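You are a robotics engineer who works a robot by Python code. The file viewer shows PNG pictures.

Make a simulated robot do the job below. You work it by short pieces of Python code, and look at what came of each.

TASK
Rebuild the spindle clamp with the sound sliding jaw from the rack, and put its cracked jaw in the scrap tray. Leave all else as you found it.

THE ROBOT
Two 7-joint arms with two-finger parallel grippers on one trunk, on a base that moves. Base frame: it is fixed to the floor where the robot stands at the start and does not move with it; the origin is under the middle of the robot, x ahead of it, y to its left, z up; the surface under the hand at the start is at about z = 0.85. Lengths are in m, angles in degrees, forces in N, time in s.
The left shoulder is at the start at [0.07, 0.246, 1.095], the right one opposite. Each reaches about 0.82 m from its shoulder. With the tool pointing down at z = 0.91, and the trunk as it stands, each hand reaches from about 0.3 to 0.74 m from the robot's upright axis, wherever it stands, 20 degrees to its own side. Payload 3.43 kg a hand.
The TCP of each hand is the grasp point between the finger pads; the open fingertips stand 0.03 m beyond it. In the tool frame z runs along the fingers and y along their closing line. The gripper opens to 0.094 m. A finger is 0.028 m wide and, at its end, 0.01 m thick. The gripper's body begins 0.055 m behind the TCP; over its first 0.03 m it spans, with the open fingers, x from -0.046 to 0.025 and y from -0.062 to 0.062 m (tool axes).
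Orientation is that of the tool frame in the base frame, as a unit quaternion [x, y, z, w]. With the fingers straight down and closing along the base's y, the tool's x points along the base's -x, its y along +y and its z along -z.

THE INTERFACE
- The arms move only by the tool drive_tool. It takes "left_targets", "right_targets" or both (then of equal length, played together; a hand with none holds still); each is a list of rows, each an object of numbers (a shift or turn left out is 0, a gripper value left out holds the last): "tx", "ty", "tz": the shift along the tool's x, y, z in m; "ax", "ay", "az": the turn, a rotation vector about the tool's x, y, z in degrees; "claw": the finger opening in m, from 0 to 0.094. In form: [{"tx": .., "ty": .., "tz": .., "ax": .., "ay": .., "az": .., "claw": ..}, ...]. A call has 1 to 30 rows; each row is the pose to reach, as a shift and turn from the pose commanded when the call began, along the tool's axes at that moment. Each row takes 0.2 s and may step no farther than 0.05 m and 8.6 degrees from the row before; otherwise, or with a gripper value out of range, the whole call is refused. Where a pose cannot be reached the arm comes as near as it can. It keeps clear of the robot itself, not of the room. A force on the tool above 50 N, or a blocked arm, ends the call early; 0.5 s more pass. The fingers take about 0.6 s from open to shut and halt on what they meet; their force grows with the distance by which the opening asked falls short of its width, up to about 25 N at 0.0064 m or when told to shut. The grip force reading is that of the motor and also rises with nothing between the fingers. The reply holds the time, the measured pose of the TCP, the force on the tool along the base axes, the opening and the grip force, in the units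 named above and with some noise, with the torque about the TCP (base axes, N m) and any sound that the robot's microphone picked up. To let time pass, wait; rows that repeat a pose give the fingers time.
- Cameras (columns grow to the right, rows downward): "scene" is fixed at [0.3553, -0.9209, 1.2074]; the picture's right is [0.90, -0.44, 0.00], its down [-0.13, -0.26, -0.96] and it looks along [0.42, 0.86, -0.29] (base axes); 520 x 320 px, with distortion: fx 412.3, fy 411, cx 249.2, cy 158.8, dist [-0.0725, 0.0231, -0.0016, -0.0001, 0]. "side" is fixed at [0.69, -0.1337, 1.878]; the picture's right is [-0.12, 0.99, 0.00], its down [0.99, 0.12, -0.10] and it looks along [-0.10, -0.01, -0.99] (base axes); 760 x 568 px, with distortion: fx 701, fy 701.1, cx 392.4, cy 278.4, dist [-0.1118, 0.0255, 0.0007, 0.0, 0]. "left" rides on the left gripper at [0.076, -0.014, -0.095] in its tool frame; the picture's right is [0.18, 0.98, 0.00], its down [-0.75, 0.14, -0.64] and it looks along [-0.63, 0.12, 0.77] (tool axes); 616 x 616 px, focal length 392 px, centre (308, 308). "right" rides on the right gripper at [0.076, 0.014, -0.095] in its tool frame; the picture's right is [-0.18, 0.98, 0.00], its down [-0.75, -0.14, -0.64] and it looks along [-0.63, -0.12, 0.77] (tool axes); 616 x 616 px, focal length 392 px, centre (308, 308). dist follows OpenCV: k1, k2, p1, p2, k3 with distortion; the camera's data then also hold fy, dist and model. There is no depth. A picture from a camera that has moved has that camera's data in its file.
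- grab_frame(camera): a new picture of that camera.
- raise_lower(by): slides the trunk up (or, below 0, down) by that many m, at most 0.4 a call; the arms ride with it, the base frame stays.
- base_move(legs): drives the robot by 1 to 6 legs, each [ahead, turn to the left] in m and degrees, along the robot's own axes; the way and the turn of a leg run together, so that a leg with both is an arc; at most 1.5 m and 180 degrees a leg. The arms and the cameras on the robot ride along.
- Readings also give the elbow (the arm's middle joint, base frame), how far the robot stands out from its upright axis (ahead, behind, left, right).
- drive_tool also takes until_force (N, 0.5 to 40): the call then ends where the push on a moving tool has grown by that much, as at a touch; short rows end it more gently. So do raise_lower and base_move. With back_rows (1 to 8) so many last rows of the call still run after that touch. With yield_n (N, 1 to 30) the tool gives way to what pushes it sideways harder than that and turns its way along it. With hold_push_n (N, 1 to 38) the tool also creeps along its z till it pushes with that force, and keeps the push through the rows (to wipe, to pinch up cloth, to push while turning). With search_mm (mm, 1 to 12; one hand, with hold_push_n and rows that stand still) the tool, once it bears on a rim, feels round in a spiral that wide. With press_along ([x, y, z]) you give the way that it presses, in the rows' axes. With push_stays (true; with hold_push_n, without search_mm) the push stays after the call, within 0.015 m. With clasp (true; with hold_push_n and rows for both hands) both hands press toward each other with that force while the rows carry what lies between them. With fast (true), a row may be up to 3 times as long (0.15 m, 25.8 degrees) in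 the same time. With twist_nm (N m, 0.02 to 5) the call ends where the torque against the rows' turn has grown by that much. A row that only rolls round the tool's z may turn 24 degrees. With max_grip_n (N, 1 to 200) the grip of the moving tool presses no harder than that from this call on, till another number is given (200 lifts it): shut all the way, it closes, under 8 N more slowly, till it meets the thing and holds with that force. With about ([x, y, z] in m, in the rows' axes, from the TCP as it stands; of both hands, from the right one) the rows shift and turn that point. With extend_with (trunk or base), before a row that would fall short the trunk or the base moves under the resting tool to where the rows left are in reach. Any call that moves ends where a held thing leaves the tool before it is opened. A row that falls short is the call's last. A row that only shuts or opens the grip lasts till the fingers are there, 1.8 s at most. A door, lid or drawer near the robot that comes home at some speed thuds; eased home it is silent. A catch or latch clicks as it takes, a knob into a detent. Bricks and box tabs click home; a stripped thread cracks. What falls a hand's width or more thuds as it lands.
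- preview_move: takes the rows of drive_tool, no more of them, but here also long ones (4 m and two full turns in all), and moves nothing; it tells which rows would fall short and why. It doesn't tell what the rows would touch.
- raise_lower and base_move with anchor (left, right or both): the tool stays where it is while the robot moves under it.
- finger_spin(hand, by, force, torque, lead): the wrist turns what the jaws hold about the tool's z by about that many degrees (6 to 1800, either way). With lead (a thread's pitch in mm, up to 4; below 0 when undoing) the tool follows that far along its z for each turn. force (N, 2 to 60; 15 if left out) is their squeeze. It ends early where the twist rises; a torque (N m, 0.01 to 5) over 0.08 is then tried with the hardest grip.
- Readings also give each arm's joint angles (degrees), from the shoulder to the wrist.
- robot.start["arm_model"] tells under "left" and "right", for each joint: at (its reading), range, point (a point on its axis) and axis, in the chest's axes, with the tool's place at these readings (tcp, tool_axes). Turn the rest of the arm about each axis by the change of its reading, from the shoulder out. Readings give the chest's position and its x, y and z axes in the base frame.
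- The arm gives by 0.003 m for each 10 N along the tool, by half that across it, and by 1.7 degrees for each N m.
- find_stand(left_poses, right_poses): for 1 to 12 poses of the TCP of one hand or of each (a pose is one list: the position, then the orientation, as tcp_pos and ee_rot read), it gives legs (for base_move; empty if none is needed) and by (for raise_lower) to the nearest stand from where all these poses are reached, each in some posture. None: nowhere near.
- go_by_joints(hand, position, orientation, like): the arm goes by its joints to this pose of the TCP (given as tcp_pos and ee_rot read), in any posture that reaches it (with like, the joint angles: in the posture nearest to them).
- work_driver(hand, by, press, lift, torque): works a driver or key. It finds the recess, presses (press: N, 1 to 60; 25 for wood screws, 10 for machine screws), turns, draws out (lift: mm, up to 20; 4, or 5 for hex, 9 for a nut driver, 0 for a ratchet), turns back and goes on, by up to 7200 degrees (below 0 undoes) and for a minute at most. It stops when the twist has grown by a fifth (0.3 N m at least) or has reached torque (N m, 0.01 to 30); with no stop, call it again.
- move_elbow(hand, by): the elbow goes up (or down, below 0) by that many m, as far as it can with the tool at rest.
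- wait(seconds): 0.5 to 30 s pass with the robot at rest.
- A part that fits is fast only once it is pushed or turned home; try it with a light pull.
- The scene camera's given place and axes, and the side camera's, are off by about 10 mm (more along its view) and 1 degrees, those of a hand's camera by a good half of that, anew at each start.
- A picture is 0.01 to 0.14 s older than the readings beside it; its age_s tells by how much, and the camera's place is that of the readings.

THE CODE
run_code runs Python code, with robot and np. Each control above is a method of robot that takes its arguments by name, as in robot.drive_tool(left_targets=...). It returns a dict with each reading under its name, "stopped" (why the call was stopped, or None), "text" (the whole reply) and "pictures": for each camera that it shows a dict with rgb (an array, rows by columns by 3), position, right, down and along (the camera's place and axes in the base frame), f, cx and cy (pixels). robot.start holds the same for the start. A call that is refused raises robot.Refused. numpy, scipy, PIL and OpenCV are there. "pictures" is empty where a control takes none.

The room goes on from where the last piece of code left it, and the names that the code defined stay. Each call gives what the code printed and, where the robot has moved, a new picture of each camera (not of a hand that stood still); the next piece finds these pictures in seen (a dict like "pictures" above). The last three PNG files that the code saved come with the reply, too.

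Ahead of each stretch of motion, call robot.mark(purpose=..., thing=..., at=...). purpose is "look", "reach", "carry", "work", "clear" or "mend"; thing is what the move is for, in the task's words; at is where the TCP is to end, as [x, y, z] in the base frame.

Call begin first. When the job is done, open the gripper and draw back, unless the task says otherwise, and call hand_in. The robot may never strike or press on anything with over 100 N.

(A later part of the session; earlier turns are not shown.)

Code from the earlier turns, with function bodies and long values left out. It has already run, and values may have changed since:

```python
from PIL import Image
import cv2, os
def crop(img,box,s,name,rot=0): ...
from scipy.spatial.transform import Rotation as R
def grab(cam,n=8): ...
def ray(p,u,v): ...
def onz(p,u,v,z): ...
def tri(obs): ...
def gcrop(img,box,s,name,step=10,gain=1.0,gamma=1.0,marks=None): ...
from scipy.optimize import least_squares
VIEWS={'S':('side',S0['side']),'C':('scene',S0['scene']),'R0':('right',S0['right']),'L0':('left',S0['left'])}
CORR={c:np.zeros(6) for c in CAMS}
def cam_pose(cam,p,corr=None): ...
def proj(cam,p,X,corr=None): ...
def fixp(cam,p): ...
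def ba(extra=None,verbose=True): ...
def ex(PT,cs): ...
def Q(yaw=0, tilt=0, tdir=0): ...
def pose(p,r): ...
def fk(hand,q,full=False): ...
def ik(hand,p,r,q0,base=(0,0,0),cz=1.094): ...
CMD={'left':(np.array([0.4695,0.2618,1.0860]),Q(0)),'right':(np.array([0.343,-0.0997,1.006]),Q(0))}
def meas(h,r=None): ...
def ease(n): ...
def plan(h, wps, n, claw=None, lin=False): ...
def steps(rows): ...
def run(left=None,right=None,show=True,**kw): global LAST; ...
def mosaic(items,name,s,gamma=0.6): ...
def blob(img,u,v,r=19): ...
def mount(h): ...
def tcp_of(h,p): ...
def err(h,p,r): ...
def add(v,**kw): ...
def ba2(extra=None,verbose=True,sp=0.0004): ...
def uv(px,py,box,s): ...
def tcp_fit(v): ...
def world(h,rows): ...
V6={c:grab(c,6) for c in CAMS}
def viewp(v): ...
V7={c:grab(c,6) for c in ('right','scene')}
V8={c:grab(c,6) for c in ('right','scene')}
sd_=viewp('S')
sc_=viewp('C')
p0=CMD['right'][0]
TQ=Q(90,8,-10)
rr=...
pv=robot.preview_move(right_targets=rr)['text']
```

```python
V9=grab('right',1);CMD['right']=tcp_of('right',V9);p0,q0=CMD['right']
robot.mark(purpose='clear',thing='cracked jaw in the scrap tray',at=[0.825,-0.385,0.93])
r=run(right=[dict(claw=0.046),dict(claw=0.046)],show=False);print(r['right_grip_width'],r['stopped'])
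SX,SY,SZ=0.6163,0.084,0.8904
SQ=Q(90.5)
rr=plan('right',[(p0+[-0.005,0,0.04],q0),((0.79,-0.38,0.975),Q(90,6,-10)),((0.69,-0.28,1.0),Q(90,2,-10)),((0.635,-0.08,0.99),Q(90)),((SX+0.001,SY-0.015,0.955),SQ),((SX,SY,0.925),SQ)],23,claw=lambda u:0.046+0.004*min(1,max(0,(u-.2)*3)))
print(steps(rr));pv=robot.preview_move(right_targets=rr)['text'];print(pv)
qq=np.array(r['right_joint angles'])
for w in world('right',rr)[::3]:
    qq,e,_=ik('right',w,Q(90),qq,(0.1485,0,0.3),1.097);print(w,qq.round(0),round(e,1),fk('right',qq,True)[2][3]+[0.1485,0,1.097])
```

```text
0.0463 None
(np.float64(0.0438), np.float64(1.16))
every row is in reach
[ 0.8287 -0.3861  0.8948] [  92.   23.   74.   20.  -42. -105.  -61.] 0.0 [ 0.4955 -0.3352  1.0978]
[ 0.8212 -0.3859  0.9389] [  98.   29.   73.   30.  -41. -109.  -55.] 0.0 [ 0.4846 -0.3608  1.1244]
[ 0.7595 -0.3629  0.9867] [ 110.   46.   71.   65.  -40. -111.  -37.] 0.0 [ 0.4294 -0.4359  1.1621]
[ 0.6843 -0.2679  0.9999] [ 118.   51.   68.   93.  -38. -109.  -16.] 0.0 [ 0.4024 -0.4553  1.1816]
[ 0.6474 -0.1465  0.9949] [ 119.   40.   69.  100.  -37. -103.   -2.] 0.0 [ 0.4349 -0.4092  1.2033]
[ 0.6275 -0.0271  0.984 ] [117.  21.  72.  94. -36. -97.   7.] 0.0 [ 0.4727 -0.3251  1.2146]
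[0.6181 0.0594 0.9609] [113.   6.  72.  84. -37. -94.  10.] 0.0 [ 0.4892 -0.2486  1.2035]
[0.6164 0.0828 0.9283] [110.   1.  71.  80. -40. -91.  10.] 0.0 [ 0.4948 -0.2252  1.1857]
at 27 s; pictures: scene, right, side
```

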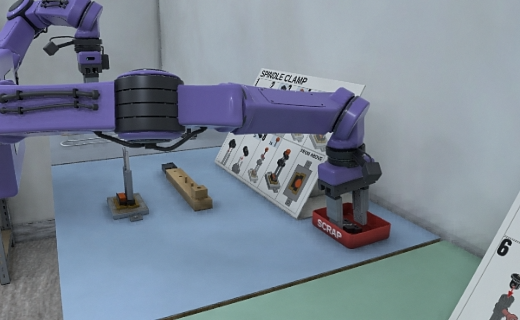

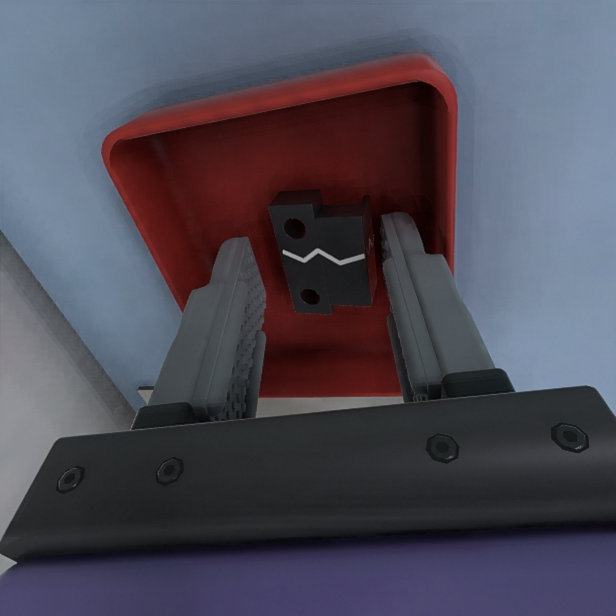

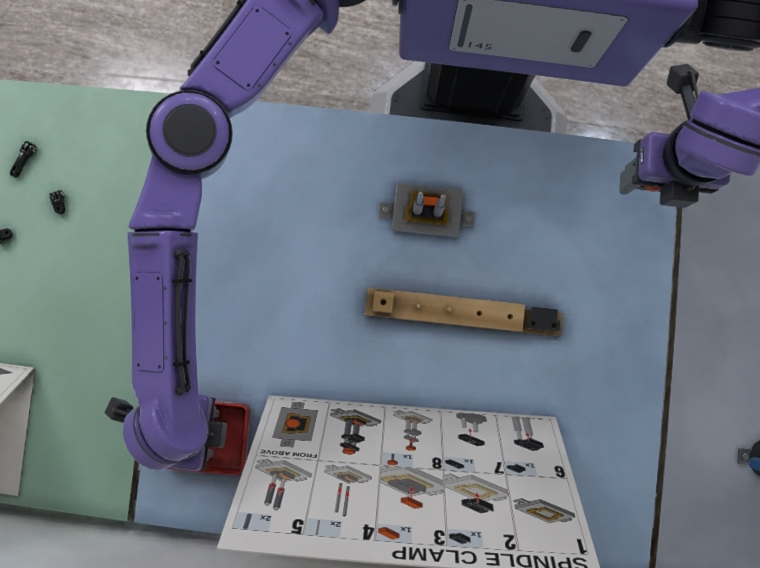

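```python
robot.mark(purpose='reach',thing='sound sliding jaw on the rack',at=[SX,SY,SZ])
r=run(right=rr)
V10={c:grab(c,6) for c in ('right','scene','left')}
print(tcp_of('right',V10['right'])[0],err('right',V10['right'],Q(90)))
gcrop(V10['right']['rgb'],(230,110,410,300),6,'a.png',gamma=0.6,step=10)
```

```text
t: 31.6
left_tcp_pos: [0.4465, 0.1644, 1.0604]
left_ee_rot: [-0.001, 1.0, -0.001, 0.001]
left_wrist_force: [0.4, 0.3, -0.7]
left_moment: [0.02, 0.0, 0.02]
left_grip_width: 0.0471
left_grasp_force: 25.0
left_joint angles: [154.0, 56.7, 60.4, 137.4, -16.3, -104.0, 103.1]
left_elbow: [0.3135, 0.4718, 1.2557]
right_tcp_pos: [0.6167, 0.0832, 0.9247]
right_ee_rot: [0.709, -0.705, 0.001, 0.001]
right_wrist_force: [-0.6, 0.1, -0.3]
right_moment: [0.01, 0.03, -0.01]
right_grip_width: 0.0504
right_grasp_force: 0.1
right_joint angles: [111.6, -0.8, 68.3, 79.6, -37.9, -88.2, 7.6]
right_elbow: [0.4893, -0.2142, 1.1944]
right joints allow a turn about the tool's z of: [150.0, -220.0]
trunk travel left (down, up): [-0.677, 0.163]
robot x, y, heading: [0.1505, -0.0029, -0.3]
stands out: [0.521, 0.272, 0.546, 0.309]
chest position: [0.1485, -0.0004, 1.0986]
chest axes: [[1.0, -0.0056, -0.0002], [0.0056, 1.0, -0.0002], [0.0002, 0.0002, 1.0]]
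[0.6167 0.084  0.9258] [-0.244   0.0793  0.345 ]
at 32 s; pictures: scene, right, side, a.png
```

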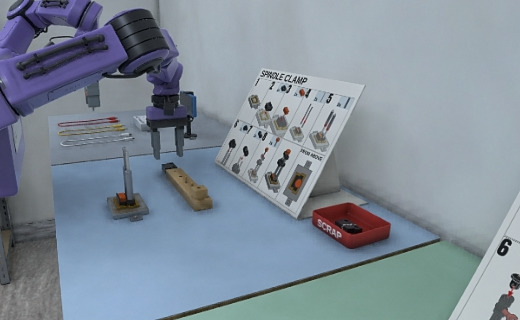

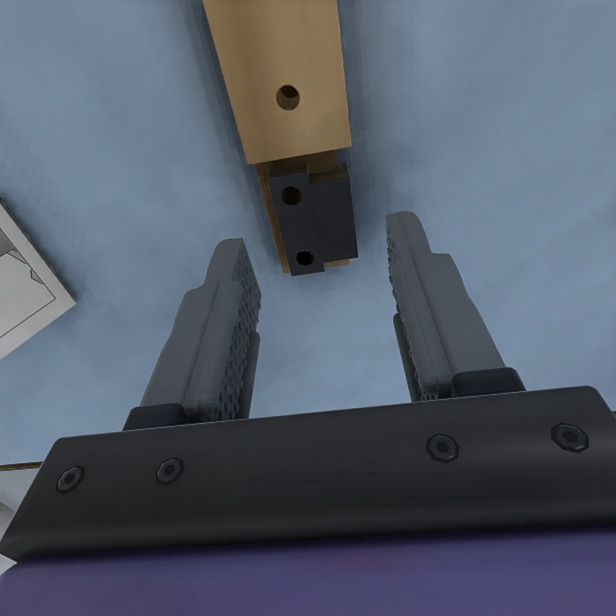

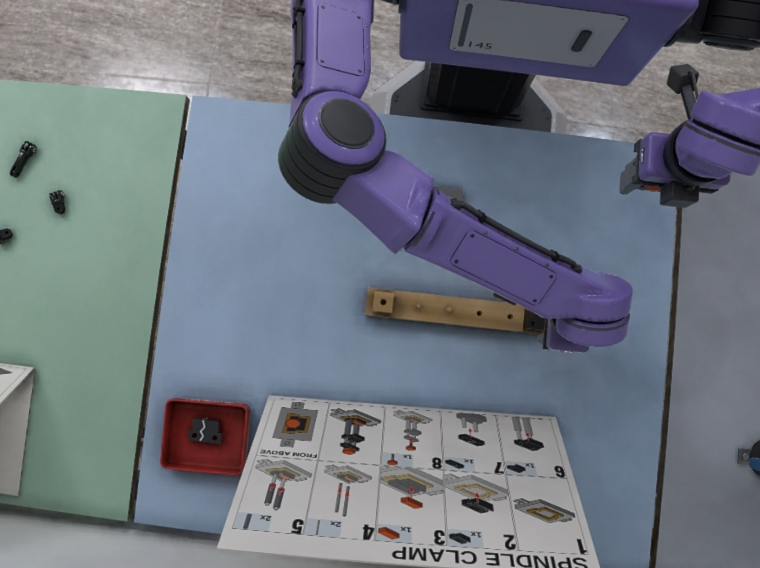

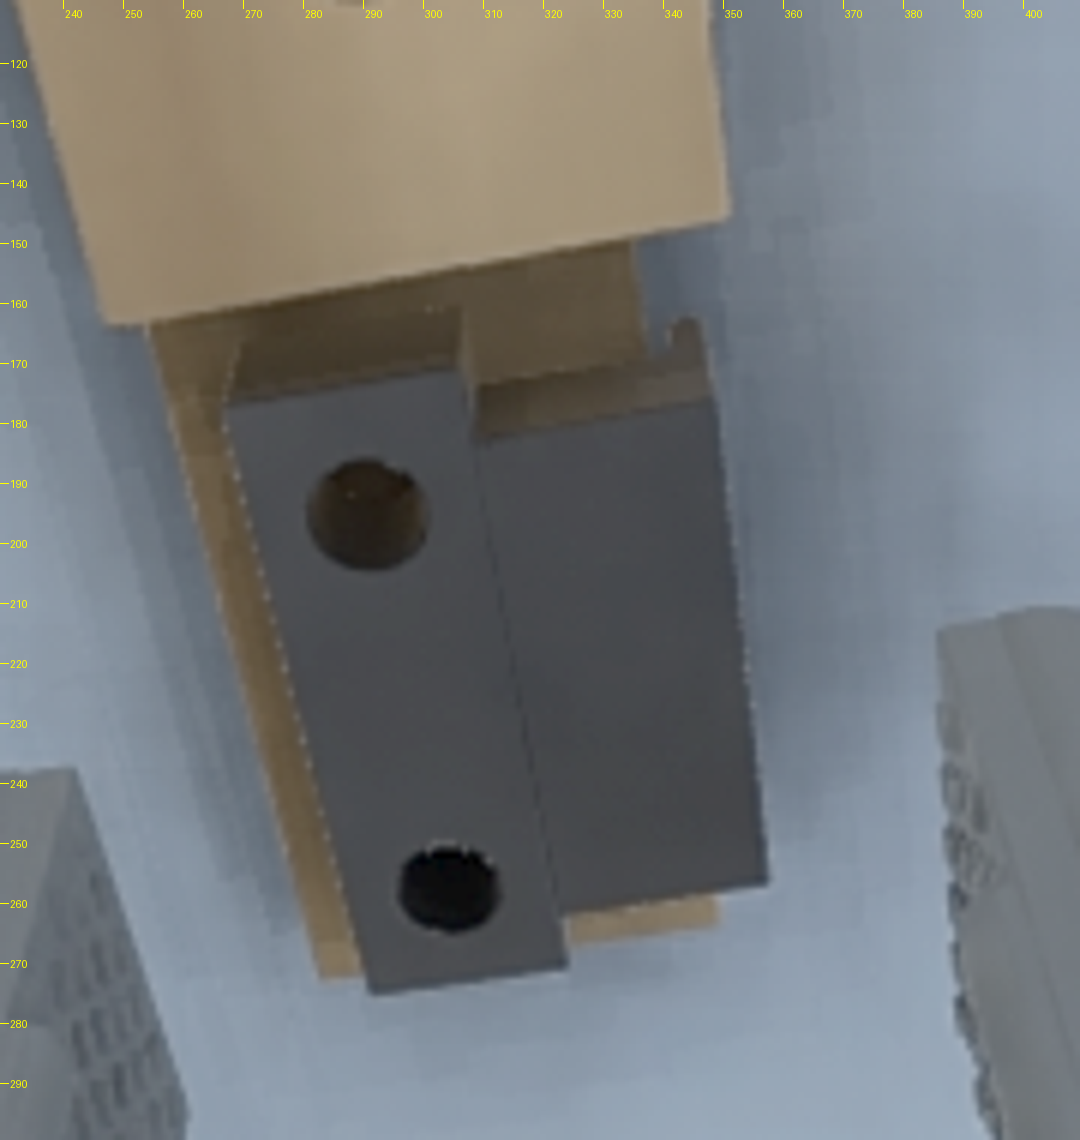

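```python
b=(230,110);s=6
VIEWS['R10']=('right',V10['right'])
o10=dict(br=uv(223,408,b,s),bl=uv(369,996,b,s),cl=uv(569,968,b,s),fl=uv(770,884,b,s),fr=uv(716,396,b,s),hr=uv(368,514,b,s),hl=uv(449,889,b,s),cr=uv(467,370,b,s))
add('R10',sp_br=o10['br'],sp_bl=o10['bl'],sp_fl=o10['fl'],sp_fr=o10['fr'],sp_hr=o10['hr'],sp_hl=o10['hl'],rk_nl=uv(732,217,b,s),rk_fl=uv(104,325,b,s),rk_h2=(287.6,97))
b=(220,90);s=4.2
o8=dict(br=uv(164,538,b,s),bl=uv(292,985,b,s),cl=uv(453,965,b,s),fr=uv(576,514,b,s),hr=uv(286,619,b,s),hl=uv(354,906,b,s),cr=uv(365,504,b,s),br0=uv(179,472,b,s),cr0=uv(361,441,b,s),lip=uv(563,448,b,s))
PT,DV=ba2(ex,verbose=False)
JM=dict(br=(.0237,-.0157,0),bl=(-.0237,-.0157,0),cl=(-.0237,0,0),cr=(.0237,0,0),fl=(-.01875,.0157,0),fr=(.01875,.0157,0),hr=(.015,-.00785,0),hl=(-.015,-.00785,0),br0=(.0237,-.0157,.011),cr0=(.0237,0,.011),lip=(.01875,.0157,.015))
def pnp(h,M,o,x0,fix=None):
    ks=list(o);X=np.array([M[k] for k in ks]);U=np.array([o[k] for k in ks])
    def f(x):
        res=(proj(h,mount(h),R.from_rotvec(x[3:]).apply(X)+x[:3])-U).ravel()
        return res if fix is None else np.r_[res,fix(x)]
    s=least_squares(f,x0,x_scale=.01);return s.x,np.abs(s.fun).max()
for nm,o in(('old',o8),('new',o10)):
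    x,e=pnp('right',JM,o,np.array([0,0,.03,0,0,0.]));print(nm,x[:3]*1000,np.degrees(x[3:]),e)
    x,e=pnp('right',JM,o,np.array([0,0,.03,0,0,0.]),lambda x:x[3:5]/np.radians(.3));print(nm,x[:3]*1000,np.degrees(x[3:]),e)
p,q=tcp_fit('R10');print(p,np.degrees((q*Q(90).inv()).as_rotvec()))
for n in('sp_br','sp_bl','sp_fl','sp_fr','sp_hr','sp_hl'): print(n,PT[n],q.inv().apply(PT[n]-p))
```

```text
old [ 0.103   0.0215 21.978 ] [ 0.983  -0.8437  0.0448] 2.529314909420208
old [ 0.3427  0.0413 21.5163] [ 0.0971 -0.1296 -0.1009] 3.0906229853817706
new [ 0.2536 -0.3497 54.6094] [1.1941 0.8362 0.5472] 0.5926226034626154
new [-0.1036 -0.4265 55.3116] [0.0334 0.029  0.3702] 0.7244022911162347
[0.6163 0.084  0.9252] [-0.2741  0.1175  0.3604]
sp_br [0.6327 0.0607 0.8685] [ 0.023  -0.0164  0.0568]
sp_bl [0.6325 0.108  0.8688] [-0.0243 -0.0165  0.0563]
sp_fl [0.6009 0.1028 0.869 ] [-0.0193  0.0152  0.0562]
sp_fr [0.6009 0.0652 0.869 ] [0.0184 0.0154 0.0564]
sp_hr [0.6247 0.0692 0.869 ] [ 0.0145 -0.0084  0.0563]
sp_hl [0.6246 0.0992 0.869 ] [-0.0155 -0.0085  0.0561]
at 32 s; pictures: none, as the robot has not moved
```

```python
CMD['right']=tcp_fit('R10');p0,q0=CMD['right']
tgt=p0+q0.apply([-0.0002,-0.0004,0.0335]);print(tgt)
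rr=plan('right',[(tgt,Q(90.2))],5,claw=lambda u:0.050-0.006*u)
robot.mark(purpose='reach',thing='sound sliding jaw on the rack',at=[float(v) for v in tgt])
r=run(right=rr+[dict(rr[-1]),dict(rr[-1],claw=0.0),dict(rr[-1],claw=0.0)])
V11={c:grab(c,6) for c in ('right','scene')}
print(tcp_of('right',V11['right'])[0],err('right',V11['right'],Q(90)))
gcrop(V11['right']['rgb'],(240,170,390,340),7,'a.png',gamma=0.6,step=10)
gcrop(V8['right']['rgb'],(240,170,390,340),7,'b.png',gamma=0.6,step=10)
```

```text
[0.6167 0.084  0.8917]
t: 33.6
left_tcp_pos: [0.4465, 0.1643, 1.0604]
left_ee_rot: [-0.001, 1.0, -0.001, 0.001]
left_wrist_force: [-0.4, 0.1, -0.4]
left_mean force: [-0.01, -0.06, -0.17]
left_moment: [0.02, -0.02, 0.03]
left_grip_width: 0.0471
left_grasp_force: 24.5
left_joint angles: [154.3, 56.6, 60.5, 137.1, -15.8, -104.3, 103.2]
left_elbow: [0.3127, 0.473, 1.2517]
right_tcp_pos: [0.6158, 0.0844, 0.8913]
right_ee_rot: [0.711, -0.704, -0.001, -0.002]
right_wrist_force: [-0.8, -0.4, 0.8]
right_mean force: [-0.12, 0.27, -0.2]
right_moment: [0.01, 0.0, 0.01]
right_grip_width: 0.0315
right_grasp_force: 25.1
right_joint angles: [108.5, -1.3, 66.6, 79.6, -41.9, -84.4, 6.6]
right_elbow: [0.4956, -0.2144, 1.1773]
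right joints allow a turn about the tool's z of: [150.0, -200.0]
trunk travel left (down, up): [-0.677, 0.163]
robot x, y, heading: [0.1505, -0.0029, -0.3]
stands out: [0.521, 0.272, 0.546, 0.309]
chest position: [0.1491, -0.0005, 1.0959]
chest axes: [[1.0, -0.0056, -0.0001], [0.0056, 1.0, -0.0001], [0.0001, 0.0001, 1.0]]
[0.6164 0.0832 0.8907] [ 0.1239 -0.0389  0.5663]
at 34 s; pictures: scene, right, side, a.png, b.png
```

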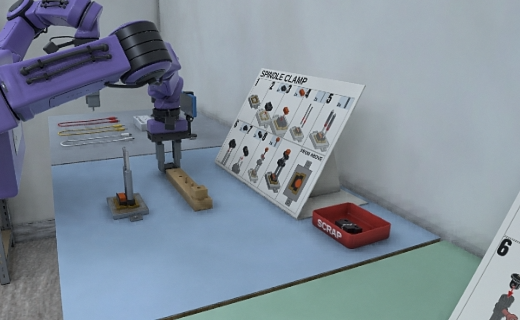

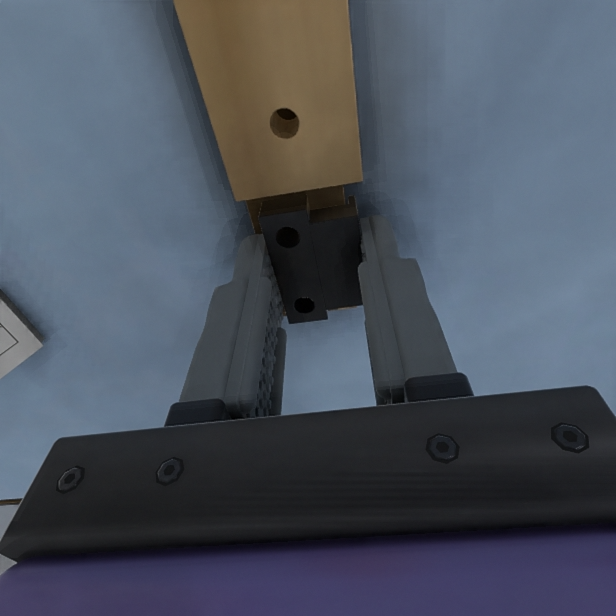

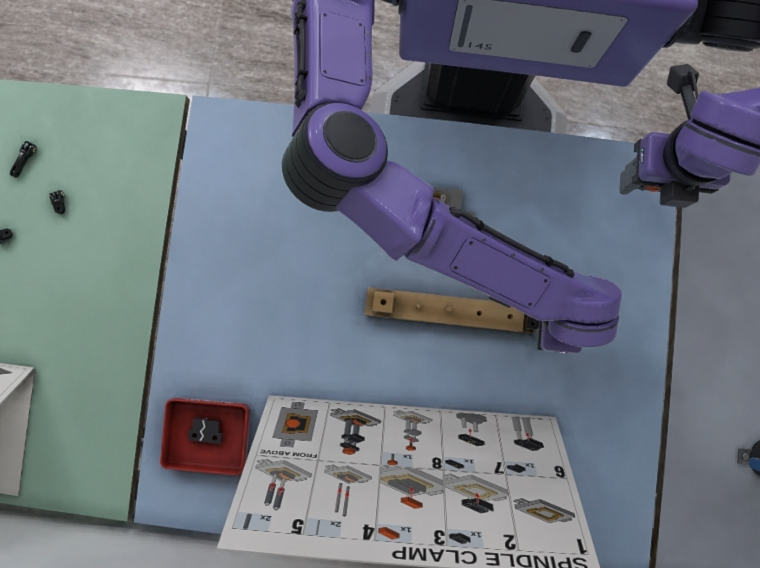

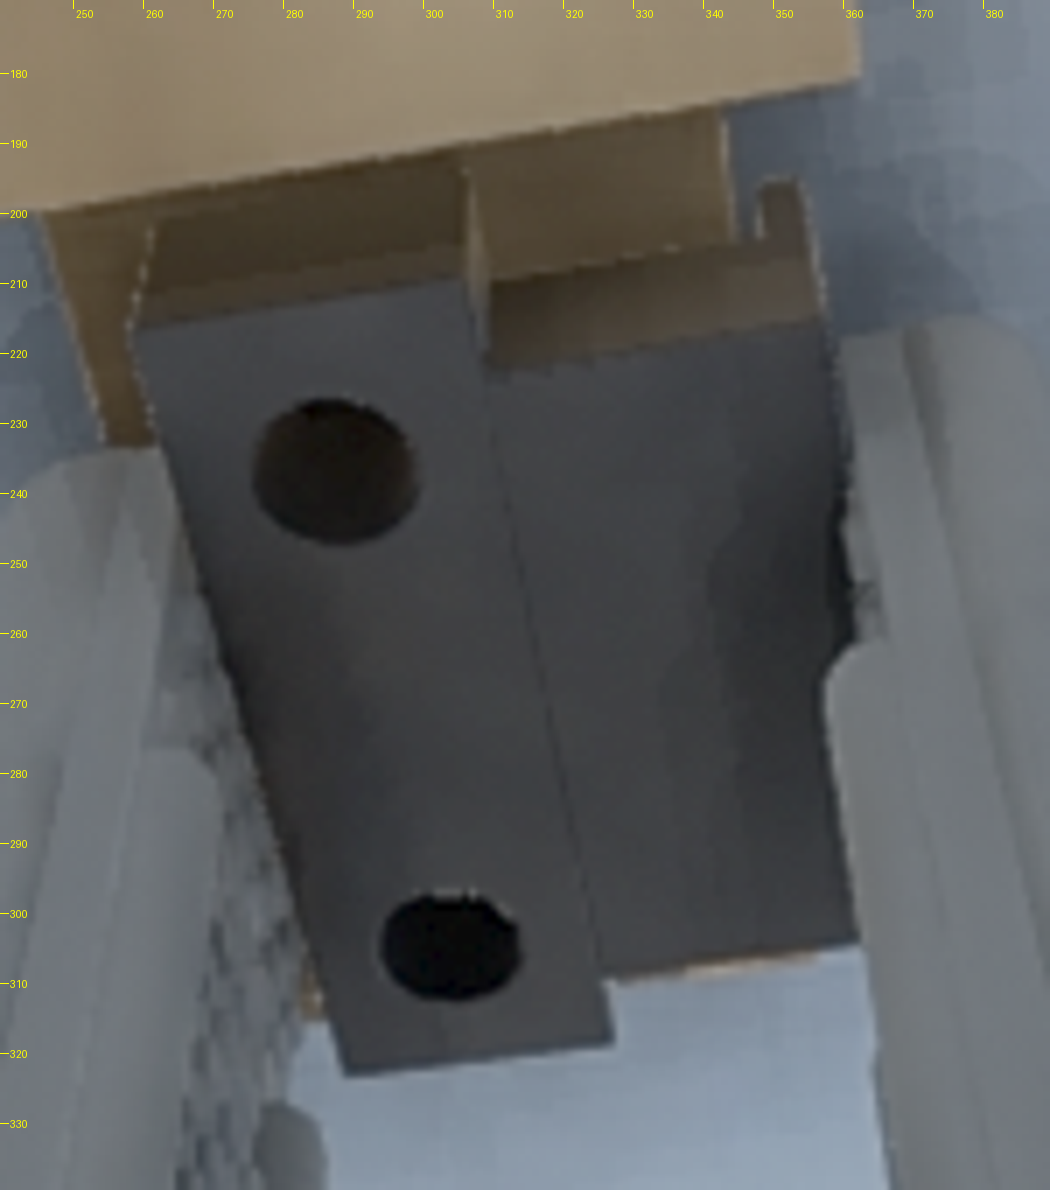

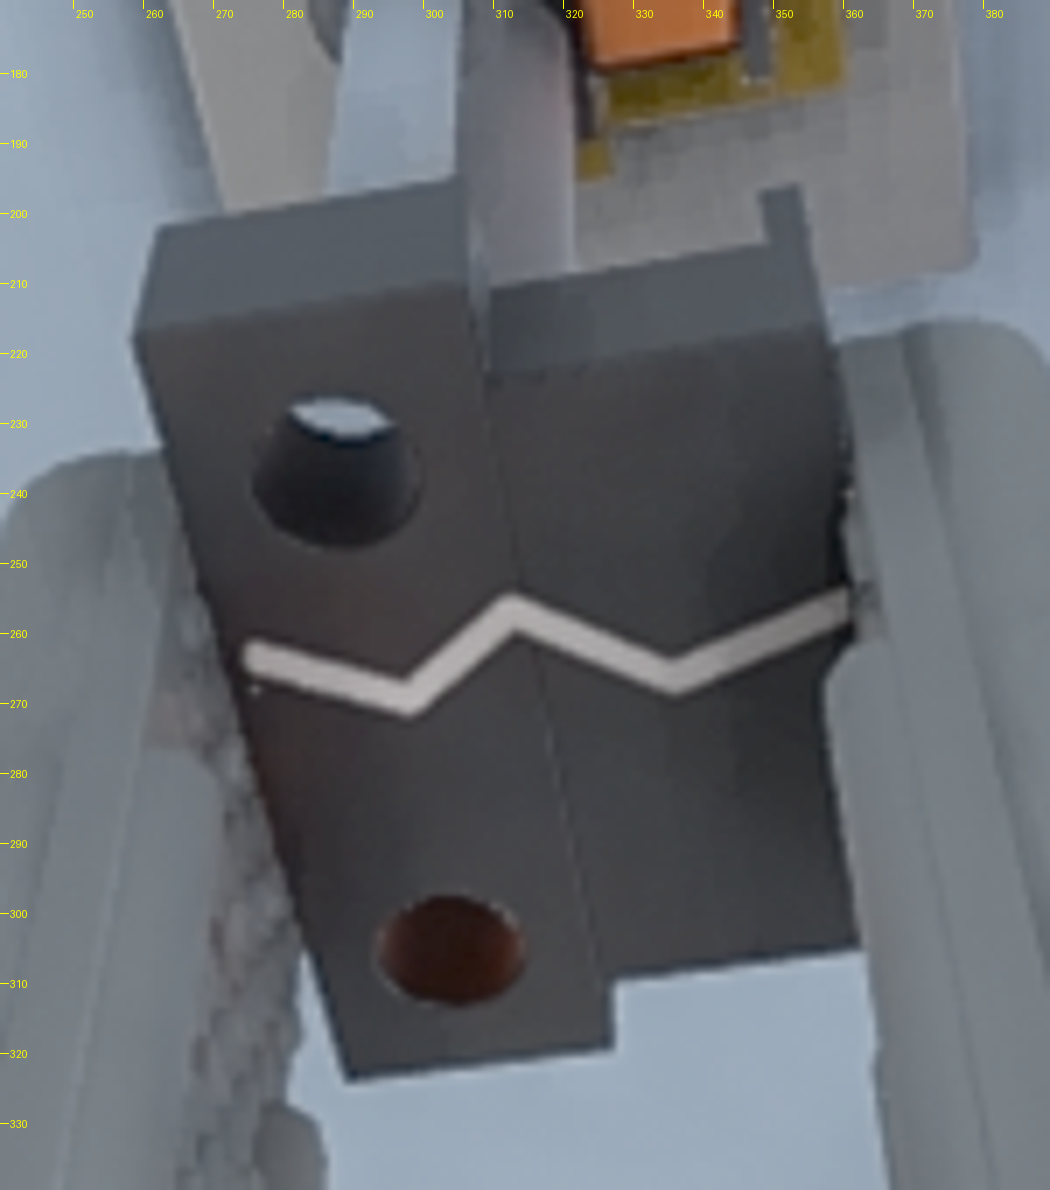

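```python
CMD['right']=tcp_of('right',V11['right']);p0,q0=CMD['right']
AX,AY=0.4707,-0.1012
rr=plan('right',[(p0+[0,0,0.035],q0),((0.598,0.055,0.985),Q(90.2)),((0.53,-0.04,1.035),Q(90)),((AX+0.004,AY+0.005,1.036),Q(90)),((AX,AY,1.027),Q(90)),((AX,AY,1.017),Q(90))],16)
print(steps(rr));print(world('right',rr));pv=robot.preview_move(right_targets=rr)['text'];print(pv)
if pv.startswith('every'):
    robot.mark(purpose='carry',thing='sound sliding jaw onto the rods',at=[AX,AY,0.969])
    r=run(right=rr)
    V12={c:grab(c,6) for c in ('right','scene')}
    print(tcp_of('right',V12['right'])[0],err('right',V12['right'],Q(90)))
    mosaic([(V8['right']['rgb'],(230,0,390,335)),(V12['right']['rgb'],(230,0,390,335))],'a.png',4)
    mosaic([(V8['scene']['rgb'],(100,125,145,180)),(V12['scene']['rgb'],(100,125,145,180))],'b.png',15)
```

```text
(np.float64(0.0339), np.float64(0.18))
[[ 0.6164  0.0832  0.8943]
 [ 0.6164  0.0832  0.9045]
 [ 0.6164  0.0832  0.9201]
 [ 0.615   0.0811  0.9401]
 [ 0.6082  0.0705  0.9639]
 [ 0.598   0.055   0.985 ]
 [ 0.5855  0.0362  1.002 ]
 [ 0.5692  0.0122  1.0178]
 [ 0.5507 -0.0136  1.0296]
 [ 0.532  -0.0376  1.0349]
 [ 0.5122 -0.059   1.0355]
 [ 0.4926 -0.0779  1.0358]
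 [ 0.4788 -0.0917  1.036 ]
 [ 0.4713 -0.1005  1.0305]
 [ 0.4707 -0.1012  1.0206]
 [ 0.4707 -0.1012  1.017 ]]
every row is in reach
t: 37.2
left_tcp_pos: [0.4466, 0.1643, 1.0604]
left_ee_rot: [-0.001, 1.0, -0.001, 0.001]
left_wrist_force: [0.4, -1.2, -0.8]
left_moment: [-0.02, 0.0, -0.01]
left_grip_width: 0.0471
left_grasp_force: 25.1
left_joint angles: [154.0, 56.7, 60.4, 137.3, -16.2, -104.0, 103.1]
left_elbow: [0.3133, 0.472, 1.2525]
right_tcp_pos: [0.4704, -0.0993, 1.0165]
right_ee_rot: [0.707, -0.707, -0.001, -0.002]
right_wrist_force: [0.9, 1.1, 0.3]
right_moment: [-0.01, 0.03, 0.0]
right_grip_width: 0.0315
right_grasp_force: 24.8
right_joint angles: [134.4, 42.4, 70.8, 131.7, -29.4, -94.5, 18.7]
right_elbow: [0.3853, -0.4257, 1.2534]
right joints allow a turn about the tool's z of: [190.0, -250.0]
trunk travel left (down, up): [-0.677, 0.163]
robot x, y, heading: [0.1505, -0.0029, -0.3]
stands out: [0.378, 0.272, 0.546, 0.492]
chest position: [0.1492, -0.0001, 1.0978]
chest axes: [[1.0, -0.0056, -0.0002], [0.0056, 1.0, -0.0001], [0.0002, 0.0001, 1.0]]
[ 0.4717 -0.0984  1.0181] [ 0.1731 -0.1267 -0.0112]
at 37 s; pictures: scene, right, side, a.png, b.png
```

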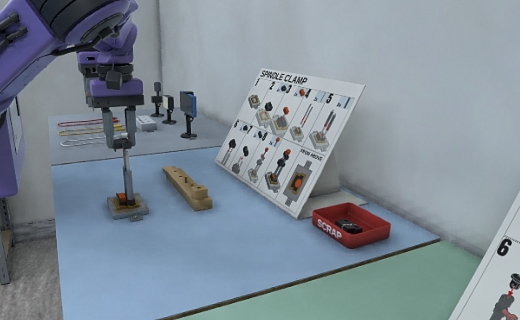

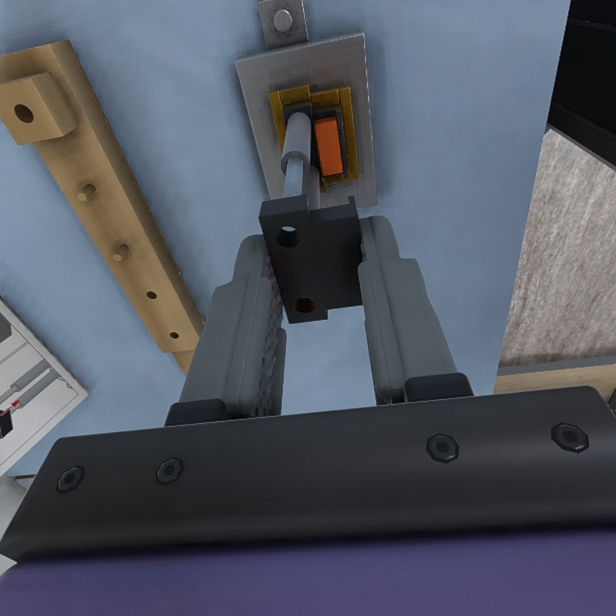

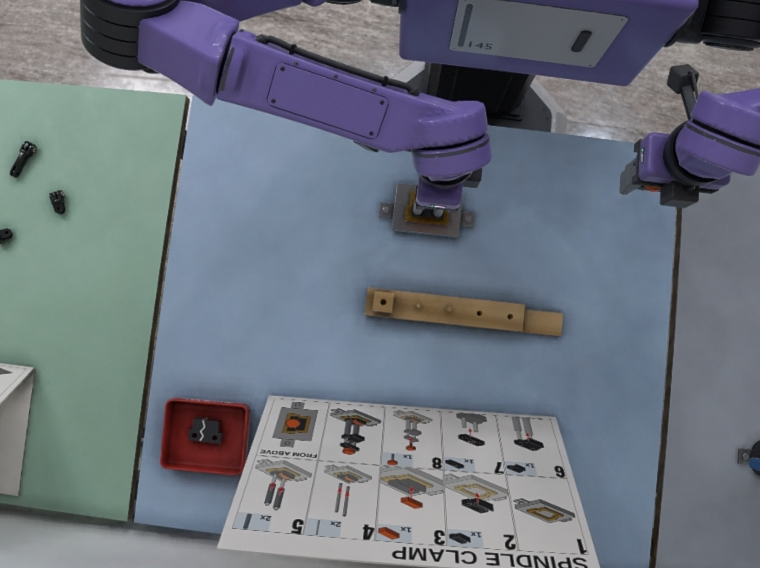

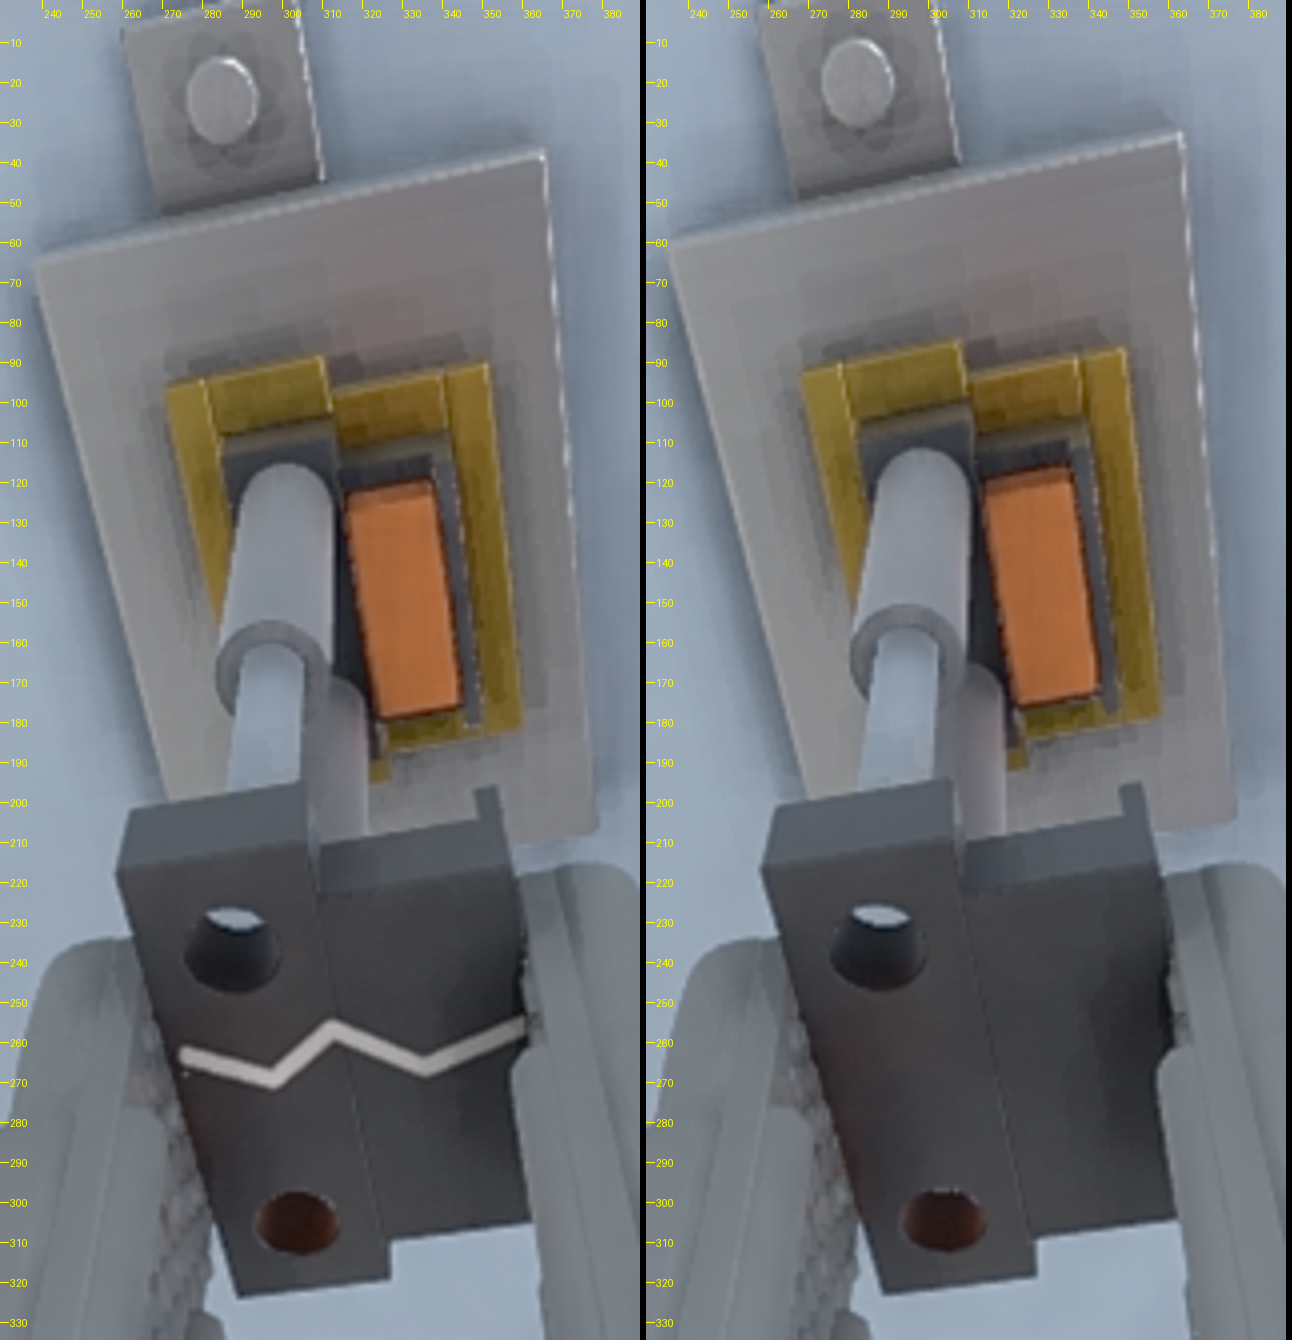

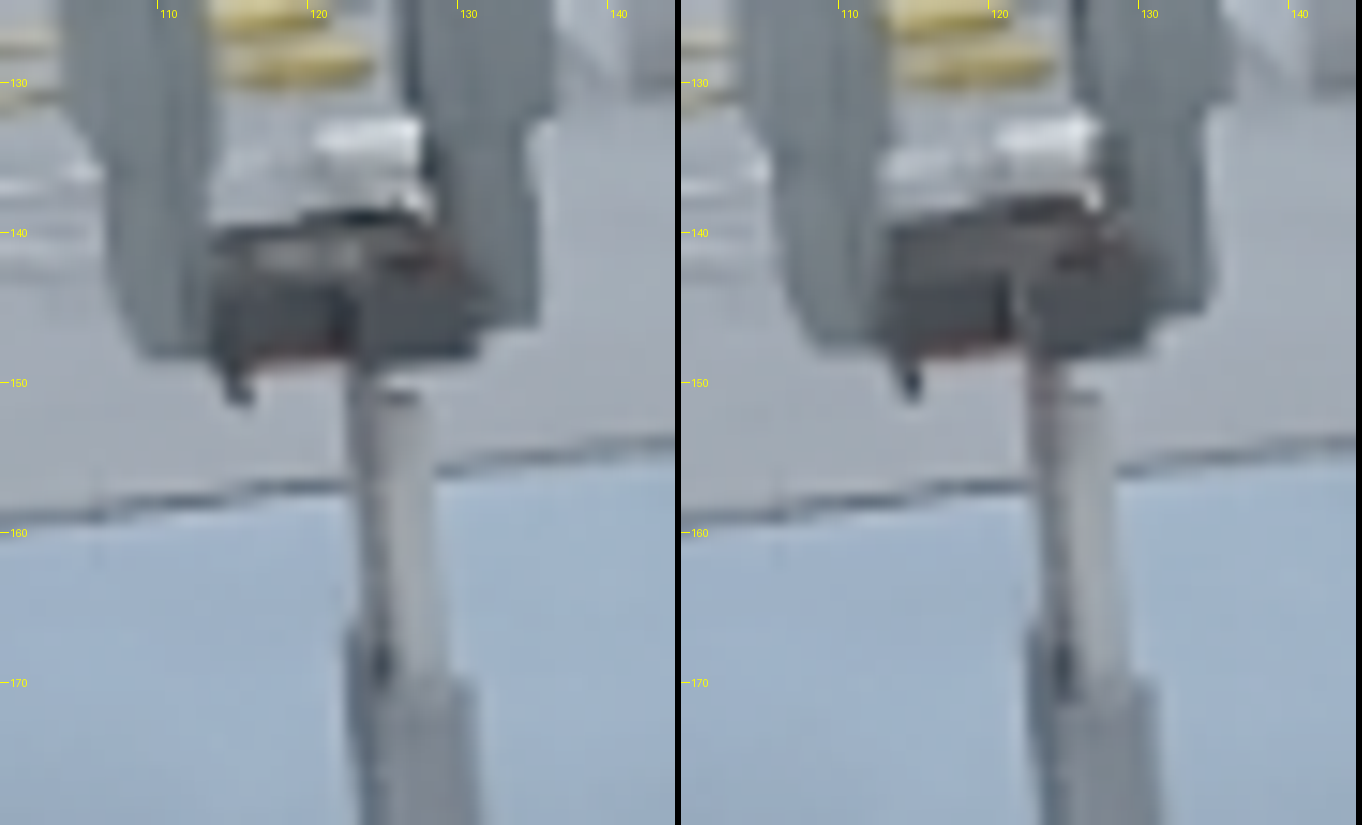

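```python
def gray(img):
    g=cv2.cvtColor(img,cv2.COLOR_RGB2GRAY).astype(np.float32);return g
def ortho(h,p,z,corr,xr=(0.425,0.52),yr=(-0.185,-0.02),res=0.00025):
    xs=np.arange(xr[0],xr[1],res);ys=np.arange(yr[0],yr[1],res);X,Y=np.meshgrid(xs,ys)
    U=proj(h,p,np.c_[X.ravel(),Y.ravel(),np.full(X.size,z)],corr).reshape(*X.shape,2).astype(np.float32)
    return cv2.remap(p['rgb'],U[...,0],U[...,1],cv2.INTER_CUBIC),xs,ys
def shift(a,b):
    a=gray(a);b=gray(b);w=np.eye(2,3,dtype=np.float32)
    ga=cv2.GaussianBlur(a,(0,0),1.5)-cv2.GaussianBlur(a,(0,0),8);gb=cv2.GaussianBlur(b,(0,0),1.5)-cv2.GaussianBlur(b,(0,0),8)
    m=14;res=cv2.matchTemplate(gb,ga[m:-m,m:-m],cv2.TM_CCOEFF_NORMED);_,mx,_,(i,j)=cv2.minMaxLoc(res)
    def sub(l,c,r): return 0.5*(l-r)/(l-2*c+r)
    if not(0<i<2*m and 0<j<2*m): return None,mx
    return np.array([i-m+sub(*res[j,i-1:i+2]),j-m+sub(*res[j-1:j+2,i])]),mx
def rel(h,pa,pb,feats,half=0.009):
    out=[]
    for X in feats:
        kw=dict(xr=(X[0]-half,X[0]+half),yr=(X[1]-half,X[1]+half))
        a=ortho(h,pa,X[2],CORR[h],**kw)[0];b_=ortho(h,pb,X[2],CORR[h],**kw)[0]
        d,mx=shift(a,b_);out.append((None if d is None else (d*0.25).round(2),round(mx,2)))
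    return out
F=[PT['pl_nr'],PT['pl_fr'],PT['bolt_r'],np.array([0.4485,-0.1255,0.863]),np.array([0.492,-0.130,0.863]),np.array([0.457,-0.117,0.874])]
for nm,V in(('6',V6),('7',V7),('8',V8),('12',V12)):
    print(nm,tcp_of('right',V['right'])[0],err('right',V['right'],Q(90)),rel('right',V7['right'],V['right'],F))
Image.fromarray(np.hstack([ortho('right',V['right'],0.8581,CORR['right'])[0] for V in(V7,V8,V12)])).save('a.png')
```

```text
6 [ 0.4683 -0.1001  0.9687] [-0.023  -0.1393  0.0636] [(array([-0.26,  0.99], dtype=float32), 0.79), (array([-0.45,  1.1 ], dtype=float32), 0.98), (array([-0.28,  1.04], dtype=float32), 0.96), (array([-0.21,  0.95], dtype=float32), 0.96), (array([-0.36,  0.98], dtype=float32), 0.95), (array([-0.28,  0.85], dtype=float32), 0.93)]
7 [ 0.4709 -0.1021  0.9687] [ 0.0409 -0.184   0.033 ] [(array([0., 0.], dtype=float32), 1.0), (array([-0.,  0.], dtype=float32), 1.0), (array([-0.  ,  0.01], dtype=float32), 1.0), (array([-0., -0.], dtype=float32), 1.0), (array([-0., -0.], dtype=float32), 1.0), (array([0., 0.], dtype=float32), 1.0)]
8 [ 0.4719 -0.1004  1.0164] [ 0.0862 -0.1934 -0.0279] [(array([-0.89,  1.11], dtype=float32), 0.77), (array([-0.93,  1.11], dtype=float32), 0.95), (array([-0.97,  1.1 ], dtype=float32), 0.92), (array([-0.87,  1.27], dtype=float32), 0.91), (array([-1.05,  1.03], dtype=float32), 0.92), (array([-0.77,  1.12], dtype=float32), 0.93)]
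12 [ 0.4717 -0.0984  1.0181] [ 0.1731 -0.1267 -0.0112] [(array([-0.41,  1.41], dtype=float32), 0.89), (array([0.07, 1.45], dtype=float32), 0.96), (array([-0.25,  1.26], dtype=float32), 0.93), (array([-0.23,  1.64], dtype=float32), 0.93), (array([-0.23,  1.33], dtype=float32), 0.92), (array([-0.22,  1.68], dtype=float32), 0.92)]
at 37 s; pictures: a.png
```

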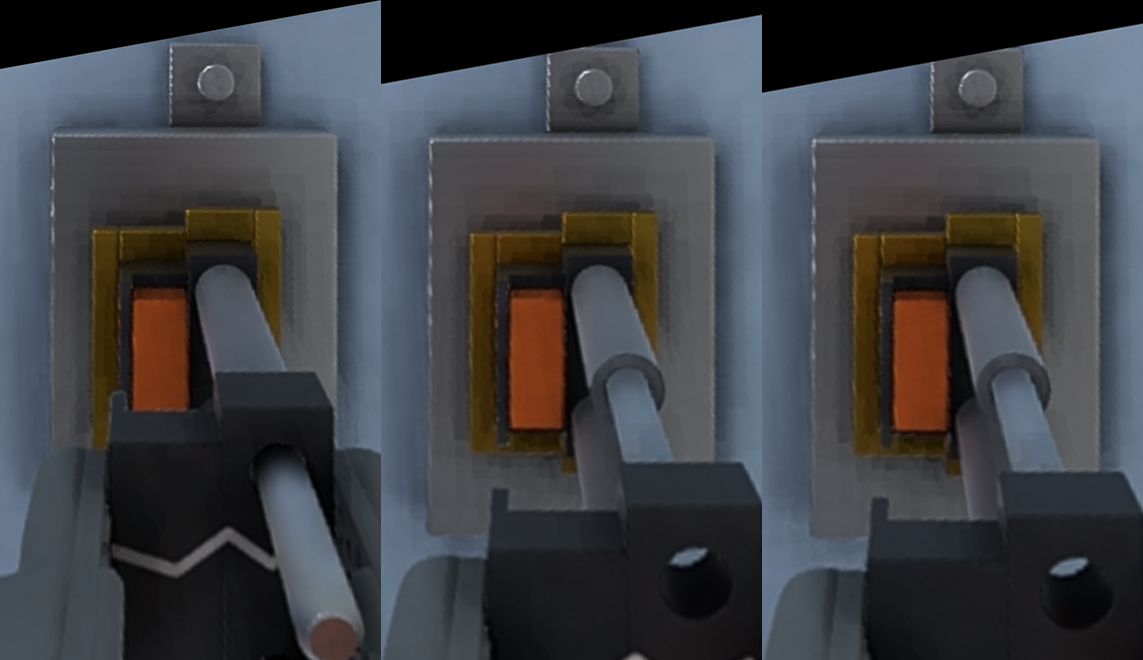

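```python
CMD['right']=tcp_of('right',V12['right']);p0,q0=CMD['right']
def rows_to(h,pts,rots=None):
    p0,r0=CMD[h];out=[]
    for i,p in enumerate(pts):
        t=r0.inv().apply(np.array(p)-p0);a=np.zeros(3) if rots is None else np.degrees((r0.inv()*rots[i]).as_rotvec())
        out.append(dict(zip(('tx','ty','tz','ax','ay','az'),map(float,np.r_[t,a]))))
    return out
d=np.array([-0.0009,-0.002,0])
pts=[p0+d*0.7+[0,0,-0.001],p0+d+[0,0,-0.003]]+[p0+d+[0,0,-z] for z in(0.006,0.009,0.012,0.016,0.021,0.026,0.031,0.036,0.041,0.045,0.048,0.051,0.053)]
robot.mark(purpose='carry',thing='sound sliding jaw onto the rods',at=[AX,AY,0.969])
r=run(right=rows_to('right',pts),until_force=5)
V13={c:grab(c,6) for c in ('right','scene')}
print(tcp_of('right',V13['right'])[0],err('right',V13['right'],Q(90)),rel('right',V7['right'],V13['right'],F))
mosaic([(V7['right']['rgb'],(230,90,390,385)),(V13['right']['rgb'],(230,90,390,385))],'a.png',4)
mosaic([(V7['scene']['rgb'],(100,135,145,215)),(V13['scene']['rgb'],(100,135,145,215))],'b.png',13)
```

```text
t: 40.8
left_tcp_pos: [0.4467, 0.1648, 1.0602]
left_ee_rot: [-0.001, 1.0, -0.001, 0.001]
left_wrist_force: [0.7, -0.2, 0.0]
left_moment: [0.0, -0.01, 0.02]
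left_grip_width: 0.0471
left_grasp_force: 24.4
left_joint angles: [154.2, 56.6, 60.5, 137.2, -15.9, -104.2, 103.2]
left_elbow: [0.3136, 0.4715, 1.2505]
right_tcp_pos: [0.4711, -0.101, 0.9699]
right_ee_rot: [0.708, -0.706, -0.001, -0.003]
right_wrist_force: [1.6, 2.1, 1.1]
right_moment: [0.03, -0.05, 0.03]
right_grip_width: 0.0315
right_grasp_force: 24.1
right_joint angles: [129.6, 42.4, 67.1, 135.0, -39.7, -88.4, 19.0]
right_elbow: [0.4032, -0.4239, 1.2358]
right joints allow a turn about the tool's z of: [200.0, -240.0]
trunk travel left (down, up): [-0.677, 0.163]
robot x, y, heading: [0.1505, -0.0029, -0.3]
stands out: [0.377, 0.272, 0.547, 0.493]
chest position: [0.15, 0.0008, 1.0962]
chest axes: [[1.0, -0.0056, -0.0003], [0.0056, 1.0, -0.0005], [0.0003, 0.0005, 1.0]]
stopped in row 15 (right hand): the force on the tool changed by as much as was asked; the commanded pose now lies on the row's line, as far along as the tool got
[ 0.4699 -0.1015  0.9695] [ 0.2119 -0.199   0.0406] [(array([-1.02,  0.85], dtype=float32), 0.9), (array([-0.59,  0.74], dtype=float32), 0.98), (array([-0.84,  0.68], dtype=float32), 0.95), (array([-0.84,  1.  ], dtype=float32), 0.95), (array([-0.72,  0.82], dtype=float32), 0.95), (array([-0.9 ,  1.04], dtype=float32), 0.94)]
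at 41 s; pictures: scene, right, side, a.png, b.png
```

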